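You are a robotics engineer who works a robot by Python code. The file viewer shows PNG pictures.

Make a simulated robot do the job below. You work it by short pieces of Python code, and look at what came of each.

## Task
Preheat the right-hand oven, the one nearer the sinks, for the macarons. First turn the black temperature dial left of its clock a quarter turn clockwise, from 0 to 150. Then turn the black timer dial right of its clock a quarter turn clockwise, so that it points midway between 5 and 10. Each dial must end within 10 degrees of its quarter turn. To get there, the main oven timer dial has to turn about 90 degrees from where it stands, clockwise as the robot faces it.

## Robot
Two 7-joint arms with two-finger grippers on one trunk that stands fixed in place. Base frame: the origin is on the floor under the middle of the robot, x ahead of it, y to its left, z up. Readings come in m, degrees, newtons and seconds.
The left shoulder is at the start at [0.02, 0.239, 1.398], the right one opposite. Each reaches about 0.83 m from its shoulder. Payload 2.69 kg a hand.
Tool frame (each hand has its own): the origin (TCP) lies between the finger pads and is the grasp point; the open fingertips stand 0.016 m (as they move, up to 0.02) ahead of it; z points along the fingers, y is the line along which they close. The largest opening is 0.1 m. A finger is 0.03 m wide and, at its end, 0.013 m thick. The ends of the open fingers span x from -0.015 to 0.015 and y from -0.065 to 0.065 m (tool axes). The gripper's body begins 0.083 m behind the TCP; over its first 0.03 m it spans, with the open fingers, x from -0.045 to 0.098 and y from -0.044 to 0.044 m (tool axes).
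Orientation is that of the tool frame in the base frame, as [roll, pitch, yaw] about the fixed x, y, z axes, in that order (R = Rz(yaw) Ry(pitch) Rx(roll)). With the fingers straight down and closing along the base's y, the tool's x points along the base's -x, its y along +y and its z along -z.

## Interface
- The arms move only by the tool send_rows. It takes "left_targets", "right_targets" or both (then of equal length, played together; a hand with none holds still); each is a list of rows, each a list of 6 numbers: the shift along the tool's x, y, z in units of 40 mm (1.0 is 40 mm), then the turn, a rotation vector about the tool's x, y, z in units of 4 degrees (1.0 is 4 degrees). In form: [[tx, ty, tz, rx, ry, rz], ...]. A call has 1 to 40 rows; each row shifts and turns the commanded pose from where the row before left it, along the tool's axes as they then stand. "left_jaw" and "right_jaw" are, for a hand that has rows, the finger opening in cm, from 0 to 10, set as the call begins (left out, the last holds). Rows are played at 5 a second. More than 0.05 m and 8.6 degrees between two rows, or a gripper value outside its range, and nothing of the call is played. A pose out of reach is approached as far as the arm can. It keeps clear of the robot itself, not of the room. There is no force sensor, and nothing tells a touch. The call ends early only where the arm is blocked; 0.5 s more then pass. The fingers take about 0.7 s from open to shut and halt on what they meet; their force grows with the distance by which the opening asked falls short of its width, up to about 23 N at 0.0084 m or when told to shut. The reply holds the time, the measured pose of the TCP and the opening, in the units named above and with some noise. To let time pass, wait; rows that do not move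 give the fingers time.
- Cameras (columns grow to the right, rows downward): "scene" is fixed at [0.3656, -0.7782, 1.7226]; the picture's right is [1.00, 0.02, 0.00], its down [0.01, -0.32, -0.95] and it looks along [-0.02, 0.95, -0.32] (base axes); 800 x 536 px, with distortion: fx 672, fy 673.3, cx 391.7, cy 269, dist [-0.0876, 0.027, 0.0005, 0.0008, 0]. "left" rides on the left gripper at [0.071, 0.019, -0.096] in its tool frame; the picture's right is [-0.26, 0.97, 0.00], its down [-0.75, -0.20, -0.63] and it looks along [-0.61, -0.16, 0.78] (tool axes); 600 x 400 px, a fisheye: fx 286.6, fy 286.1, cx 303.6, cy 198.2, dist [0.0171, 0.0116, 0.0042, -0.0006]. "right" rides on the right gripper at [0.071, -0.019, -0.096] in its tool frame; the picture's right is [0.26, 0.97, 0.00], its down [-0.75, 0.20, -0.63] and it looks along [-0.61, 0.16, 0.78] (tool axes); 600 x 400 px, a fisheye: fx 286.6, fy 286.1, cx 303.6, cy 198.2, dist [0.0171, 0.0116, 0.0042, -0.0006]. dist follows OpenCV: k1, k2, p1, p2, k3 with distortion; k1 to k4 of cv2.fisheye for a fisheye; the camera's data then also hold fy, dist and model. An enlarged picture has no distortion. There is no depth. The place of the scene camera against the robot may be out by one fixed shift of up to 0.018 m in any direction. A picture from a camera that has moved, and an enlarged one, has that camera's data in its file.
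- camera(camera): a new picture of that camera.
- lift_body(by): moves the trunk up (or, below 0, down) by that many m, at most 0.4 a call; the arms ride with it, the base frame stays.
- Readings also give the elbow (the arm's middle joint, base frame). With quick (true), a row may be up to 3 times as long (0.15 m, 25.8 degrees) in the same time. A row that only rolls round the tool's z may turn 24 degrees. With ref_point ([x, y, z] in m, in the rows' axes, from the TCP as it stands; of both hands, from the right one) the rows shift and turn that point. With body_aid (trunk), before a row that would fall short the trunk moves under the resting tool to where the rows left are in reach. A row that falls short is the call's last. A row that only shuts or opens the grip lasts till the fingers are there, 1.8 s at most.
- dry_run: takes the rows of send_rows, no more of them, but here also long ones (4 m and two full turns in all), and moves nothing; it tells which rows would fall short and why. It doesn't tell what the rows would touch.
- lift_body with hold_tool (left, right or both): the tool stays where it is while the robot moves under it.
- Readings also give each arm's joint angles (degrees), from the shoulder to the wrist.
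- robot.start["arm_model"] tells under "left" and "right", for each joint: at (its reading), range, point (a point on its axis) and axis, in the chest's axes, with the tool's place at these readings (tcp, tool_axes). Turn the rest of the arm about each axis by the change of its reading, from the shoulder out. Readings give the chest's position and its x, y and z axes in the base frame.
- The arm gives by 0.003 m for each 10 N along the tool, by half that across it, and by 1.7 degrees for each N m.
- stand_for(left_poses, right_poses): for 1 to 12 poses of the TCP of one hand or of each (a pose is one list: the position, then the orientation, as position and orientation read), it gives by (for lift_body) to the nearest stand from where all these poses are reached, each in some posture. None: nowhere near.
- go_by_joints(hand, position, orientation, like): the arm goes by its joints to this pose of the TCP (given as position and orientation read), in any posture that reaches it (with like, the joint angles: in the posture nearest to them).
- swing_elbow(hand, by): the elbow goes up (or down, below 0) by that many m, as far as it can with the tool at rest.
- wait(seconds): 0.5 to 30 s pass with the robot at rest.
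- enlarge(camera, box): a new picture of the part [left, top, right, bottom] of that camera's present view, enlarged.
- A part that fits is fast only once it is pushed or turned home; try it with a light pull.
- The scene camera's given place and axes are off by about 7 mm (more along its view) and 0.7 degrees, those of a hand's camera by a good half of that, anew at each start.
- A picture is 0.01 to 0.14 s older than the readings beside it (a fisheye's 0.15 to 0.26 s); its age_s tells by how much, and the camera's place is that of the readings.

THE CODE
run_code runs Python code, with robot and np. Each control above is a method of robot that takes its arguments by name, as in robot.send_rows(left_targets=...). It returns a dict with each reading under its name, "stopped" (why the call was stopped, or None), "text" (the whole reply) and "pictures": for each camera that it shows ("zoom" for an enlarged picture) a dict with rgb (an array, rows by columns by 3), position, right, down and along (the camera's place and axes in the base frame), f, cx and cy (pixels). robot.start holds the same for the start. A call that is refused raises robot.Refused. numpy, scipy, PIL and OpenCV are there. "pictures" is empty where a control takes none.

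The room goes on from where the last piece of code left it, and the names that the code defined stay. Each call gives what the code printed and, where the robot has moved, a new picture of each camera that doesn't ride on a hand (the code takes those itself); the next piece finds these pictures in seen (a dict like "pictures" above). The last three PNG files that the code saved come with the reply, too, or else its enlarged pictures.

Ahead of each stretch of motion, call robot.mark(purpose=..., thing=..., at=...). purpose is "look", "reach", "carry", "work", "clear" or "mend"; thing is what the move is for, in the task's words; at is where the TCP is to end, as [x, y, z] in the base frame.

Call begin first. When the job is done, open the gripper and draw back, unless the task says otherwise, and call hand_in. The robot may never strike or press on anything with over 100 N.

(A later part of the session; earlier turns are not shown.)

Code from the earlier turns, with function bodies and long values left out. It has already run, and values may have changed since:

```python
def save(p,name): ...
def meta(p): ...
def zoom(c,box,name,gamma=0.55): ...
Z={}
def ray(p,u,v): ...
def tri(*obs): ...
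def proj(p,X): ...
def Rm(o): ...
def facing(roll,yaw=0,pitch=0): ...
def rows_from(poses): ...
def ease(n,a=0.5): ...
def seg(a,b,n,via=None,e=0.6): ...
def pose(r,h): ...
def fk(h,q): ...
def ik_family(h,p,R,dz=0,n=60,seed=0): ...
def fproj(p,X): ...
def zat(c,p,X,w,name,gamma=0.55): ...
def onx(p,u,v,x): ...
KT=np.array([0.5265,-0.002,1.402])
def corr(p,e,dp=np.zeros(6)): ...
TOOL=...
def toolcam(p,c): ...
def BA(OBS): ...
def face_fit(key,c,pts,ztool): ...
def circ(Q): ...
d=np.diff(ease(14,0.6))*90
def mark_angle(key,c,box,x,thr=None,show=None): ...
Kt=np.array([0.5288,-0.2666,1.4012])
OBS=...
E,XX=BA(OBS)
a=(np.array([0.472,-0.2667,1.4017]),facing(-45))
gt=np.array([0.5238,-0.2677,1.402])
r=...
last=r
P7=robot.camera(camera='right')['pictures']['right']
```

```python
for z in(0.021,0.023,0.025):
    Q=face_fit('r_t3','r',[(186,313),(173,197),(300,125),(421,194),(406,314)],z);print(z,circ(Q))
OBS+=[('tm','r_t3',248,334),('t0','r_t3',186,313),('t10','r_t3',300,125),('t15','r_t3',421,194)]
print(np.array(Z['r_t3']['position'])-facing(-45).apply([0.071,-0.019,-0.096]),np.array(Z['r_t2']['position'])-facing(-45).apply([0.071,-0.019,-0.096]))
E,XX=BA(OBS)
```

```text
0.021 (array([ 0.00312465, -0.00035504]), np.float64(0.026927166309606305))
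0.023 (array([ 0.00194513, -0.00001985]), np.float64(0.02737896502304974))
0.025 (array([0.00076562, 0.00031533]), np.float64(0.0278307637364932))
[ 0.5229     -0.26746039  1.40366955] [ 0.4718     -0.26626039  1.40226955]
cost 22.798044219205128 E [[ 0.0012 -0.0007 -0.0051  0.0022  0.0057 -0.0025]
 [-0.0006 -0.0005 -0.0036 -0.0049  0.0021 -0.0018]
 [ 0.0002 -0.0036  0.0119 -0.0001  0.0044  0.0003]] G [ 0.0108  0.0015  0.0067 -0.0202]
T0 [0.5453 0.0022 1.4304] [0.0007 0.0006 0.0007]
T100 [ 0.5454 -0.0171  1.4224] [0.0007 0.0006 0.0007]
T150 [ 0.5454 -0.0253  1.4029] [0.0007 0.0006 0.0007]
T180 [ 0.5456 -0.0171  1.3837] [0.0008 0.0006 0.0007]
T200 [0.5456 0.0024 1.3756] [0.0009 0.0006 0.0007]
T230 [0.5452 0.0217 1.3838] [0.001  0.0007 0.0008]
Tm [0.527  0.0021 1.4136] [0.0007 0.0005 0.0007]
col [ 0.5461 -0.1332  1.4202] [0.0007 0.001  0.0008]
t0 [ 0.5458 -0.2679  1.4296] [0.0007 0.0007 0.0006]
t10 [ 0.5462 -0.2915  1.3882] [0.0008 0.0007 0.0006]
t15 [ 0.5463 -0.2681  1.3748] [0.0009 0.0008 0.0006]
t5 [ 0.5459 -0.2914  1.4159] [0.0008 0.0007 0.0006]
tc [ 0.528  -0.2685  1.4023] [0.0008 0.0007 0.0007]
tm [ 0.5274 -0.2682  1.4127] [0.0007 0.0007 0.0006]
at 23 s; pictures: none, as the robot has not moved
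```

```python
robot.mark(purpose='reach',thing='timer dial',at=[0.523,-0.268,1.4023])
r=robot.send_rows(right_targets=[[0.0014/0.04,0,0.0005/0.04,0,0,0]]+[[0]*6]*3,right_jaw=2.2);last=r
print(r['stopped'],r['right_position'],r['right_orientation'],r['right_gripper_width'])
Z['r_t4']=zat('right',P7,gt+[0.005,0,0],110,'z1.png',0.45)
Z['s_t4']=zoom('scene',[520,380,680,490],'z2.png')
print(robot.dry_run(right_targets=[[0,0,0,0,0,float(x/4)] for x in d])['text'])
```

```text
None [0.5221, -0.2671, 1.4041] [-89.9, 45.0, -89.7] 0.0341
z1.png (600, 600, 3) {'position': [0.4273, -0.3314, 1.3667], 'right': [0.0001, 0.4985, -0.8669], 'down': [-0.6304, 0.673, 0.3868], 'along': [0.7763, 0.5464, 0.3143], 'f': 695.5, 'cx': 292.5, 'cy': 353.9, 'age_s': 0.181}
z2.png (538, 800, 3) {'position': [0.3656, -0.7782, 1.7226], 'right': [0.9998, 0.0203, 0.0], 'down': [0.0065, -0.3204, -0.9473], 'along': [-0.0193, 0.9471, -0.3204], 'f': 3157.5, 'cx': -596.0, 'cy': -523.1, 'age_s': 0.019}
every row is in reach
at 24 s; pictures: scene, z1.png, z2.png
```

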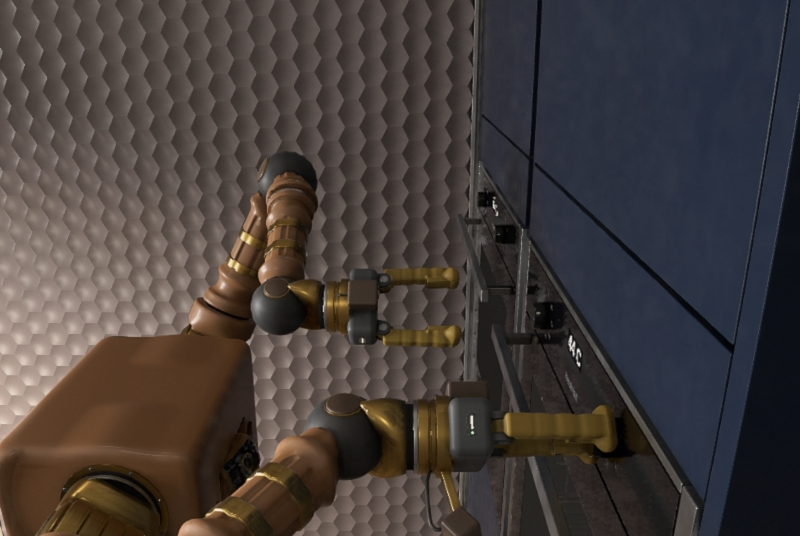

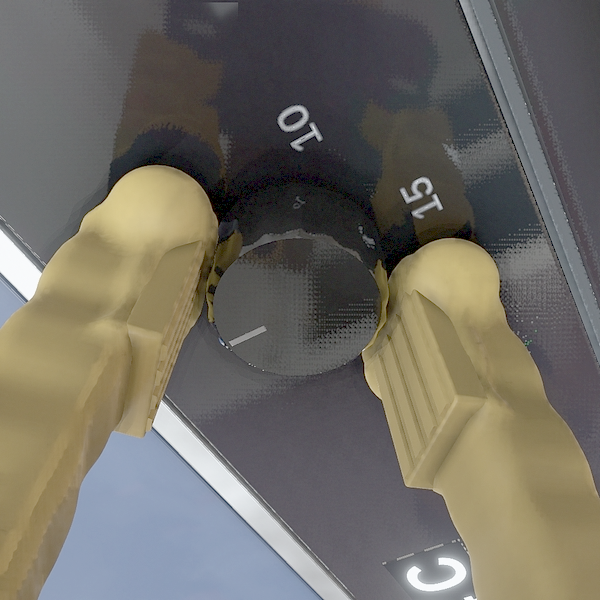

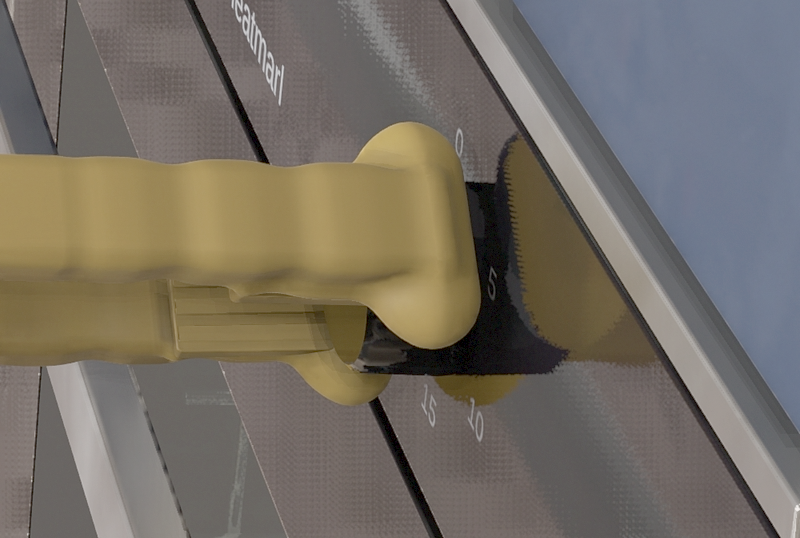

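```python
robot.mark(purpose='work',thing='timer dial',at=[0.523,-0.268,1.4023])
r=robot.send_rows(right_targets=[[0,0,0,0,0,float(x/4)] for x in d]+[[0]*6]);last=r
print(r['text'])
Z['r_t5']=zat('right',P7,gt+[0.005,0,0],110,'z1.png',0.45)
Z['s_t5']=zoom('scene',[520,380,680,490],'z2.png')
print(mark_angle('r_t4','r',(226,318,274,350),0.5274),mark_angle('r_t5','r',(226,310,280,356),0.5274))
```

```text
time: 27.5
left_position: [0.4184, 0.0124, 1.4096]
left_orientation: [90.0, 45.1, 90.0]
left_gripper_width: 0.056
left_joint angles: [155.8, 14.4, 74.0, 125.4, -122.6, -87.2, 70.3]
left_elbow: [0.1605, 0.2898, 1.5156]
right_position: [0.5223, -0.2695, 1.404]
right_orientation: [89.6, 45.0, 89.4]
right_gripper_width: 0.0341
right_joint angles: [130.4, 64.7, 81.6, 127.4, -144.9, -65.2, 122.5]
right_elbow: [0.15, -0.519, 1.331]
right joints allow a turn about the tool's z of: [60.0, -330.0]
trunk travel left (down, up): [-0.455, 0.235]
chest position: [0.0216, 0.0006, 1.2281]
chest axes: [[0.9999, 0.0, -0.0167], [0.0, 1.0, 0.0], [0.0167, 0.0, 0.9999]]
z1.png (600, 600, 3) {'position': [0.4276, -0.2323, 1.3397], 'right': [0.0013, 0.8661, 0.4997], 'down': [-0.6341, -0.3857, 0.6702], 'along': [0.7732, -0.3178, 0.5487], 'f': 695.5, 'cx': 292.5, 'cy': 353.9, 'age_s': 0.195}
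z2.png (538, 800, 3) {'position': [0.3656, -0.7782, 1.7226], 'right': [0.9998, 0.0203, 0.0], 'down': [0.0065, -0.3204, -0.9473], 'along': [-0.0193, 0.9471, -0.3204], 'f': 3157.5, 'cx': -596.0, 'cy': -523.1, 'age_s': 0.034}
(array([-0.26895814,  1.41279854]), np.float64(0.05049623656680249), 205) (array([-0.27892569,  1.40254344]), np.float64(90.07963523006376), 192)
at 28 s; pictures: scene, z1.png, z2.png
```

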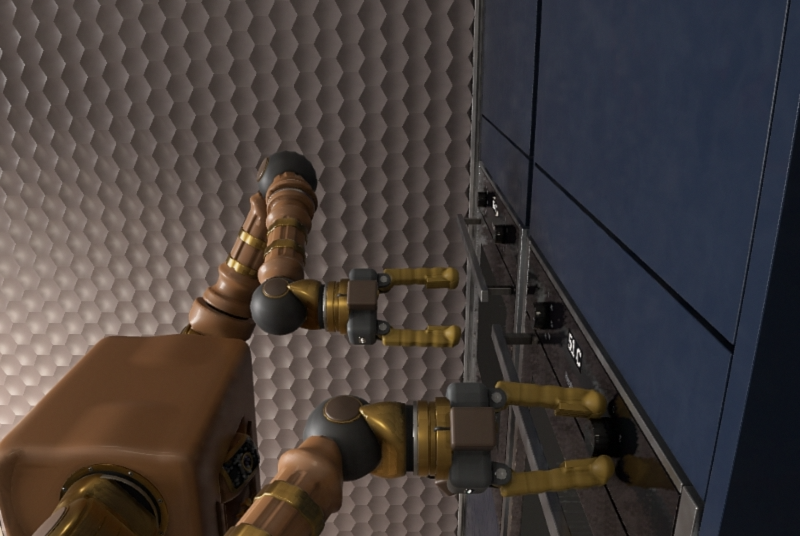

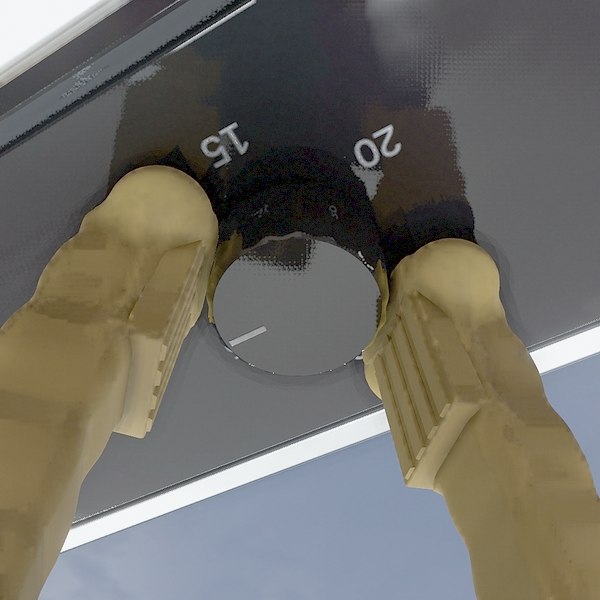

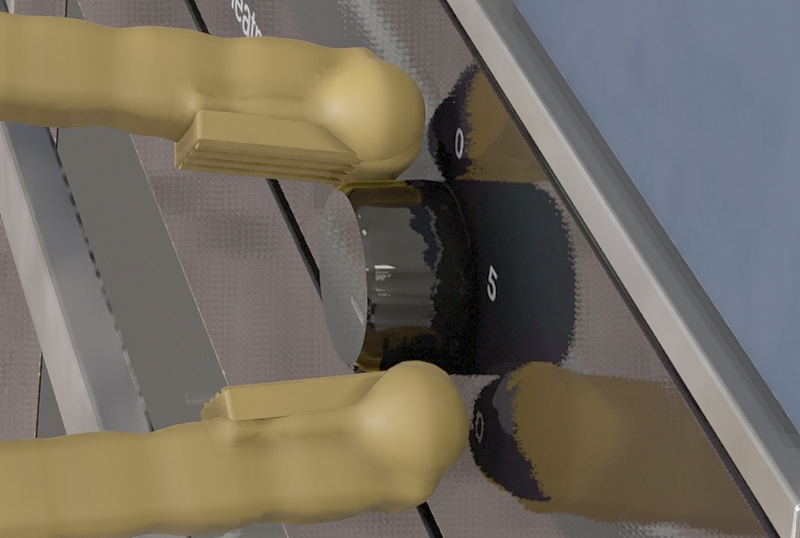

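```python
aR=(np.array([0.523,-0.2685,1.403]),facing(45));end=np.array([0.43,-0.272,1.42])
ret=[[0]*6]*2+rows_from(seg(aR,(end,facing(45)),9,via=[0.465,-0.2685,1.403],e=0.8))
t=robot.dry_run(right_targets=ret)['text'];print(t)
if t.startswith('every'):
    robot.mark(purpose='clear',thing='timer dial',at=end.tolist())
    r=robot.send_rows(right_targets=ret,right_jaw=5.6);last=r;print(r['text'])
    P8={c:robot.camera(camera=c)['pictures'][c] for c in('left','right')}
    Z['l_T8']=zat('left',P8['left'],KT+[0.005,0,0],60,'z1.png')
    Z['r_t8']=zat('right',P8['right'],Kt+[0.005,0,0],60,'z2.png')
    Z['s_8']=zoom('scene',[490,280,690,490],'z3.png')
```

```text
every row is in reach
time: 30.4
left_position: [0.4196, 0.0121, 1.4099]
left_orientation: [90.1, 45.1, 90.0]
left_gripper_width: 0.056
left_joint angles: [155.8, 14.4, 74.0, 125.4, -122.6, -87.2, 70.3]
left_elbow: [0.1605, 0.2898, 1.5156]
right_position: [0.4307, -0.2714, 1.4181]
right_orientation: [89.7, 45.0, 89.6]
right_gripper_width: 0.0561
right_joint angles: [140.1, 72.0, 86.1, 140.5, -132.6, -74.5, 120.1]
right_elbow: [0.1032, -0.5323, 1.3251]
right joints allow a turn about the tool's z of: [50.0, -300.0]
trunk travel left (down, up): [-0.455, 0.235]
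chest position: [0.0211, -0.0008, 1.2298]
chest axes: [[0.9999, 0.0, -0.0171], [0.0, 1.0, 0.0001], [0.0171, -0.0001, 0.9999]]
z1.png (600, 600, 3) {'position': [0.3219, 0.0762, 1.3739], 'right': [0.0031, 0.4999, 0.8661], 'down': [-0.63, -0.6716, 0.3899], 'along': [0.7765, -0.5469, 0.3128], 'f': 1240.1, 'cx': 392.3, 'cy': 726.7, 'age_s': 0.213}
z2.png (600, 600, 3) {'position': [0.3358, -0.2341, 1.3526], 'right': [0.0045, 0.866, 0.5], 'down': [-0.6334, -0.3845, 0.6715], 'along': [0.7738, -0.3197, 0.5468], 'f': 1169.8, 'cx': 322.0, 'cy': 828.2, 'age_s': 0.175}
z3.png (538, 800, 3) {'position': [0.3656, -0.7782, 1.7226], 'right': [0.9998, 0.0203, 0.0], 'down': [0.0065, -0.3204, -0.9473], 'along': [-0.0193, 0.9471, -0.3204], 'f': 1681.0, 'cx': -105.4, 'cy': -27.6, 'age_s': 0.047}
at 30 s; pictures: scene, z1.png, z2.png, z3.png
```

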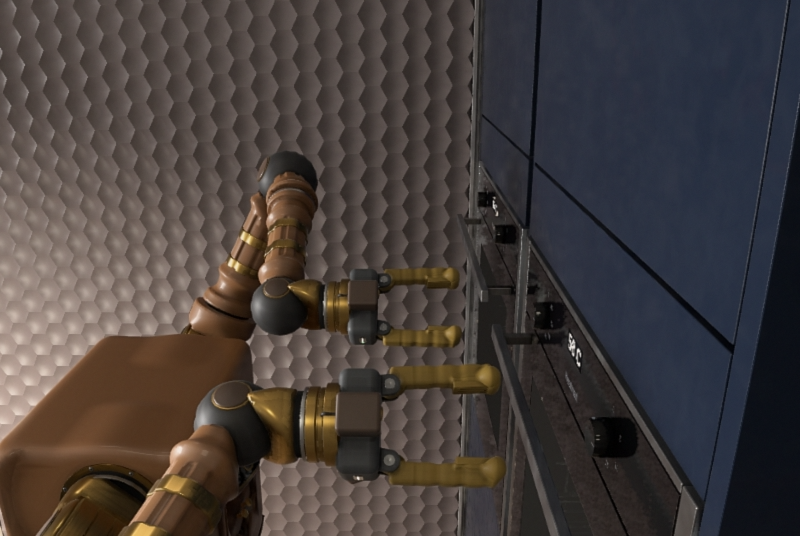

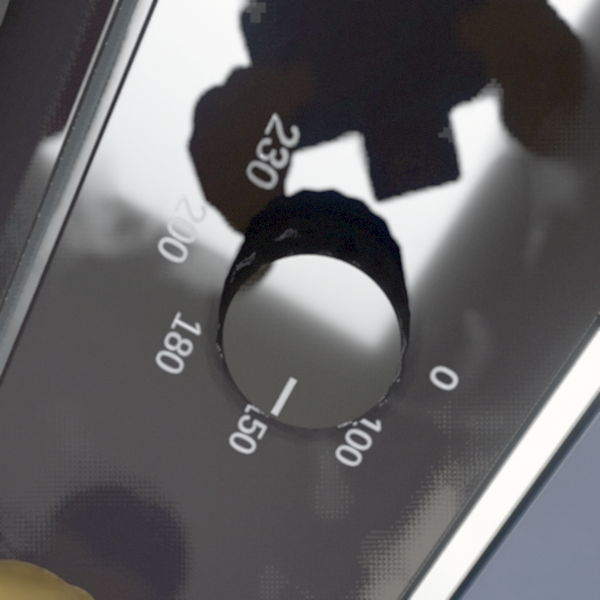

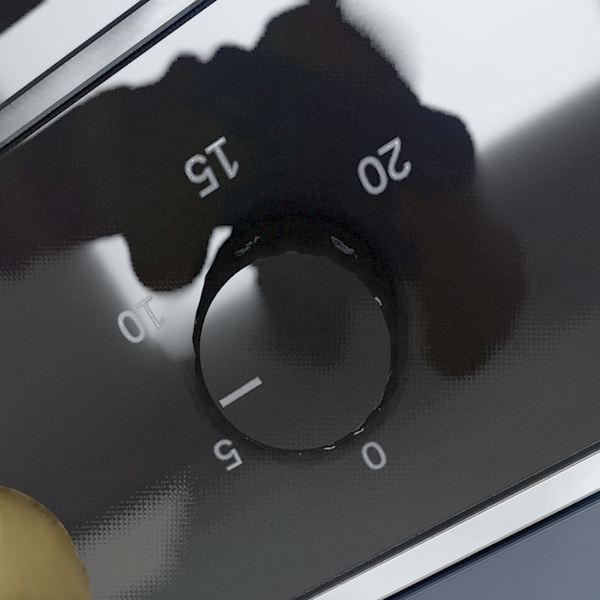

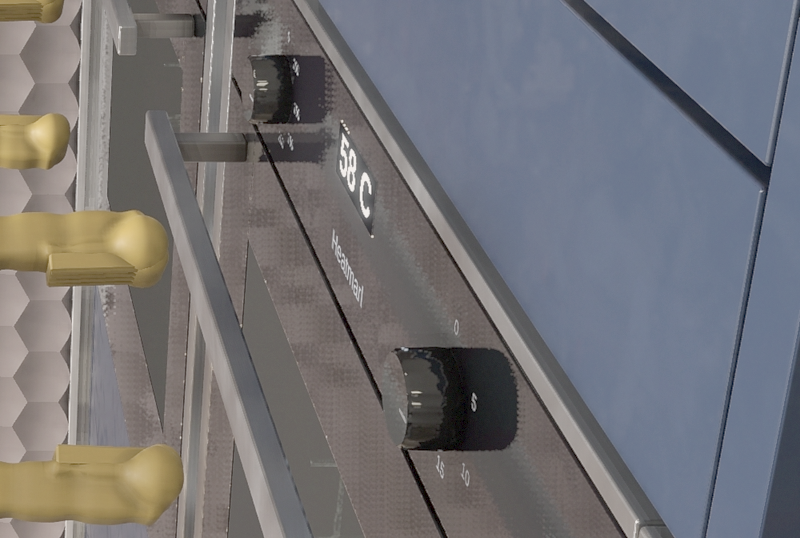

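```python
print('temperature',mark_angle('l_T8','l',(268,370,305,418),0.527))
print('timer',mark_angle('r_t8','r',(214,368,270,412),0.5274))
```

```text
temperature (array([-0.00995981,  1.4031642 ]), np.float64(90.13150402161799), 279)
timer (array([-0.27914232,  1.40125262]), np.float64(88.59670594884375), 327)
at 30 s; pictures: none, as the robot has not moved
```

```python
robot.wait(seconds=2)
Z['r_t9']=zat('right',P8['right'],Kt+[0.005,0,0],60,'z2.png')
Z['l_T9']=zat('left',P8['left'],KT+[0.005,0,0],60,'z1.png')
print('timer',mark_angle('r_t9','r',(214,368,270,412),0.5274),'temp',mark_angle('l_T9','l',(268,370,305,418),0.527))
```

```text
z2.png (600, 600, 3) {'position': [0.3358, -0.2341, 1.3525], 'right': [0.0046, 0.866, 0.4999], 'down': [-0.6334, -0.3843, 0.6717], 'along': [0.7738, -0.3197, 0.5468], 'f': 1169.8, 'cx': 322.0, 'cy': 828.2, 'age_s': 0.184}
z1.png (600, 600, 3) {'position': [0.3219, 0.0762, 1.3739], 'right': [0.0031, 0.4999, 0.8661], 'down': [-0.63, -0.6716, 0.3899], 'along': [0.7765, -0.5468, 0.3128], 'f': 1240.1, 'cx': 392.3, 'cy': 726.7, 'age_s': 0.222}
timer (array([-0.27869583,  1.40109671]), np.float64(87.01130572879406), 325) temp (array([-0.00999862,  1.40322633]), np.float64(90.14884741987578), 278)
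at 32 s; pictures: scene, z2.png, z1.png
```

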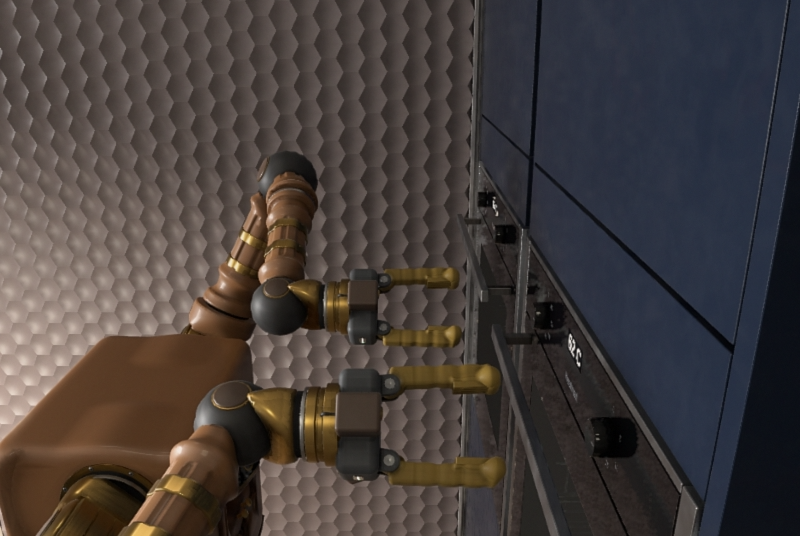

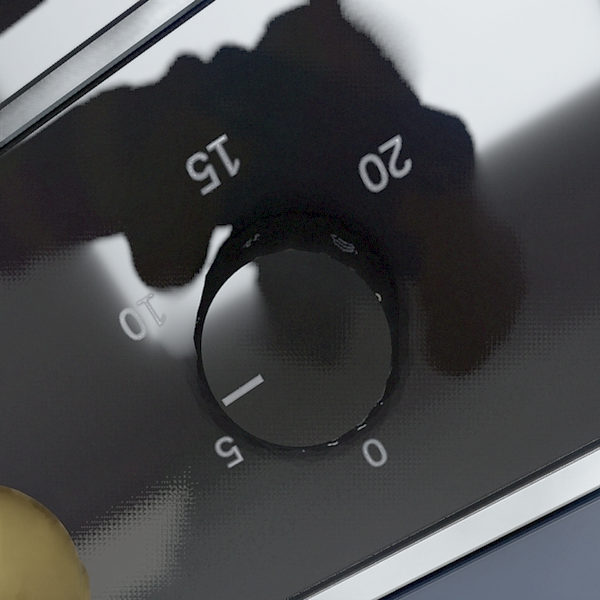

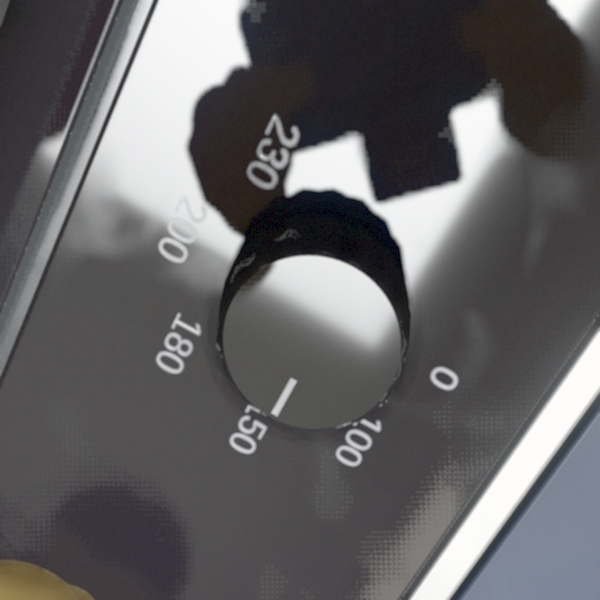

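Request:
hand_in()

```text
Handed in.
```

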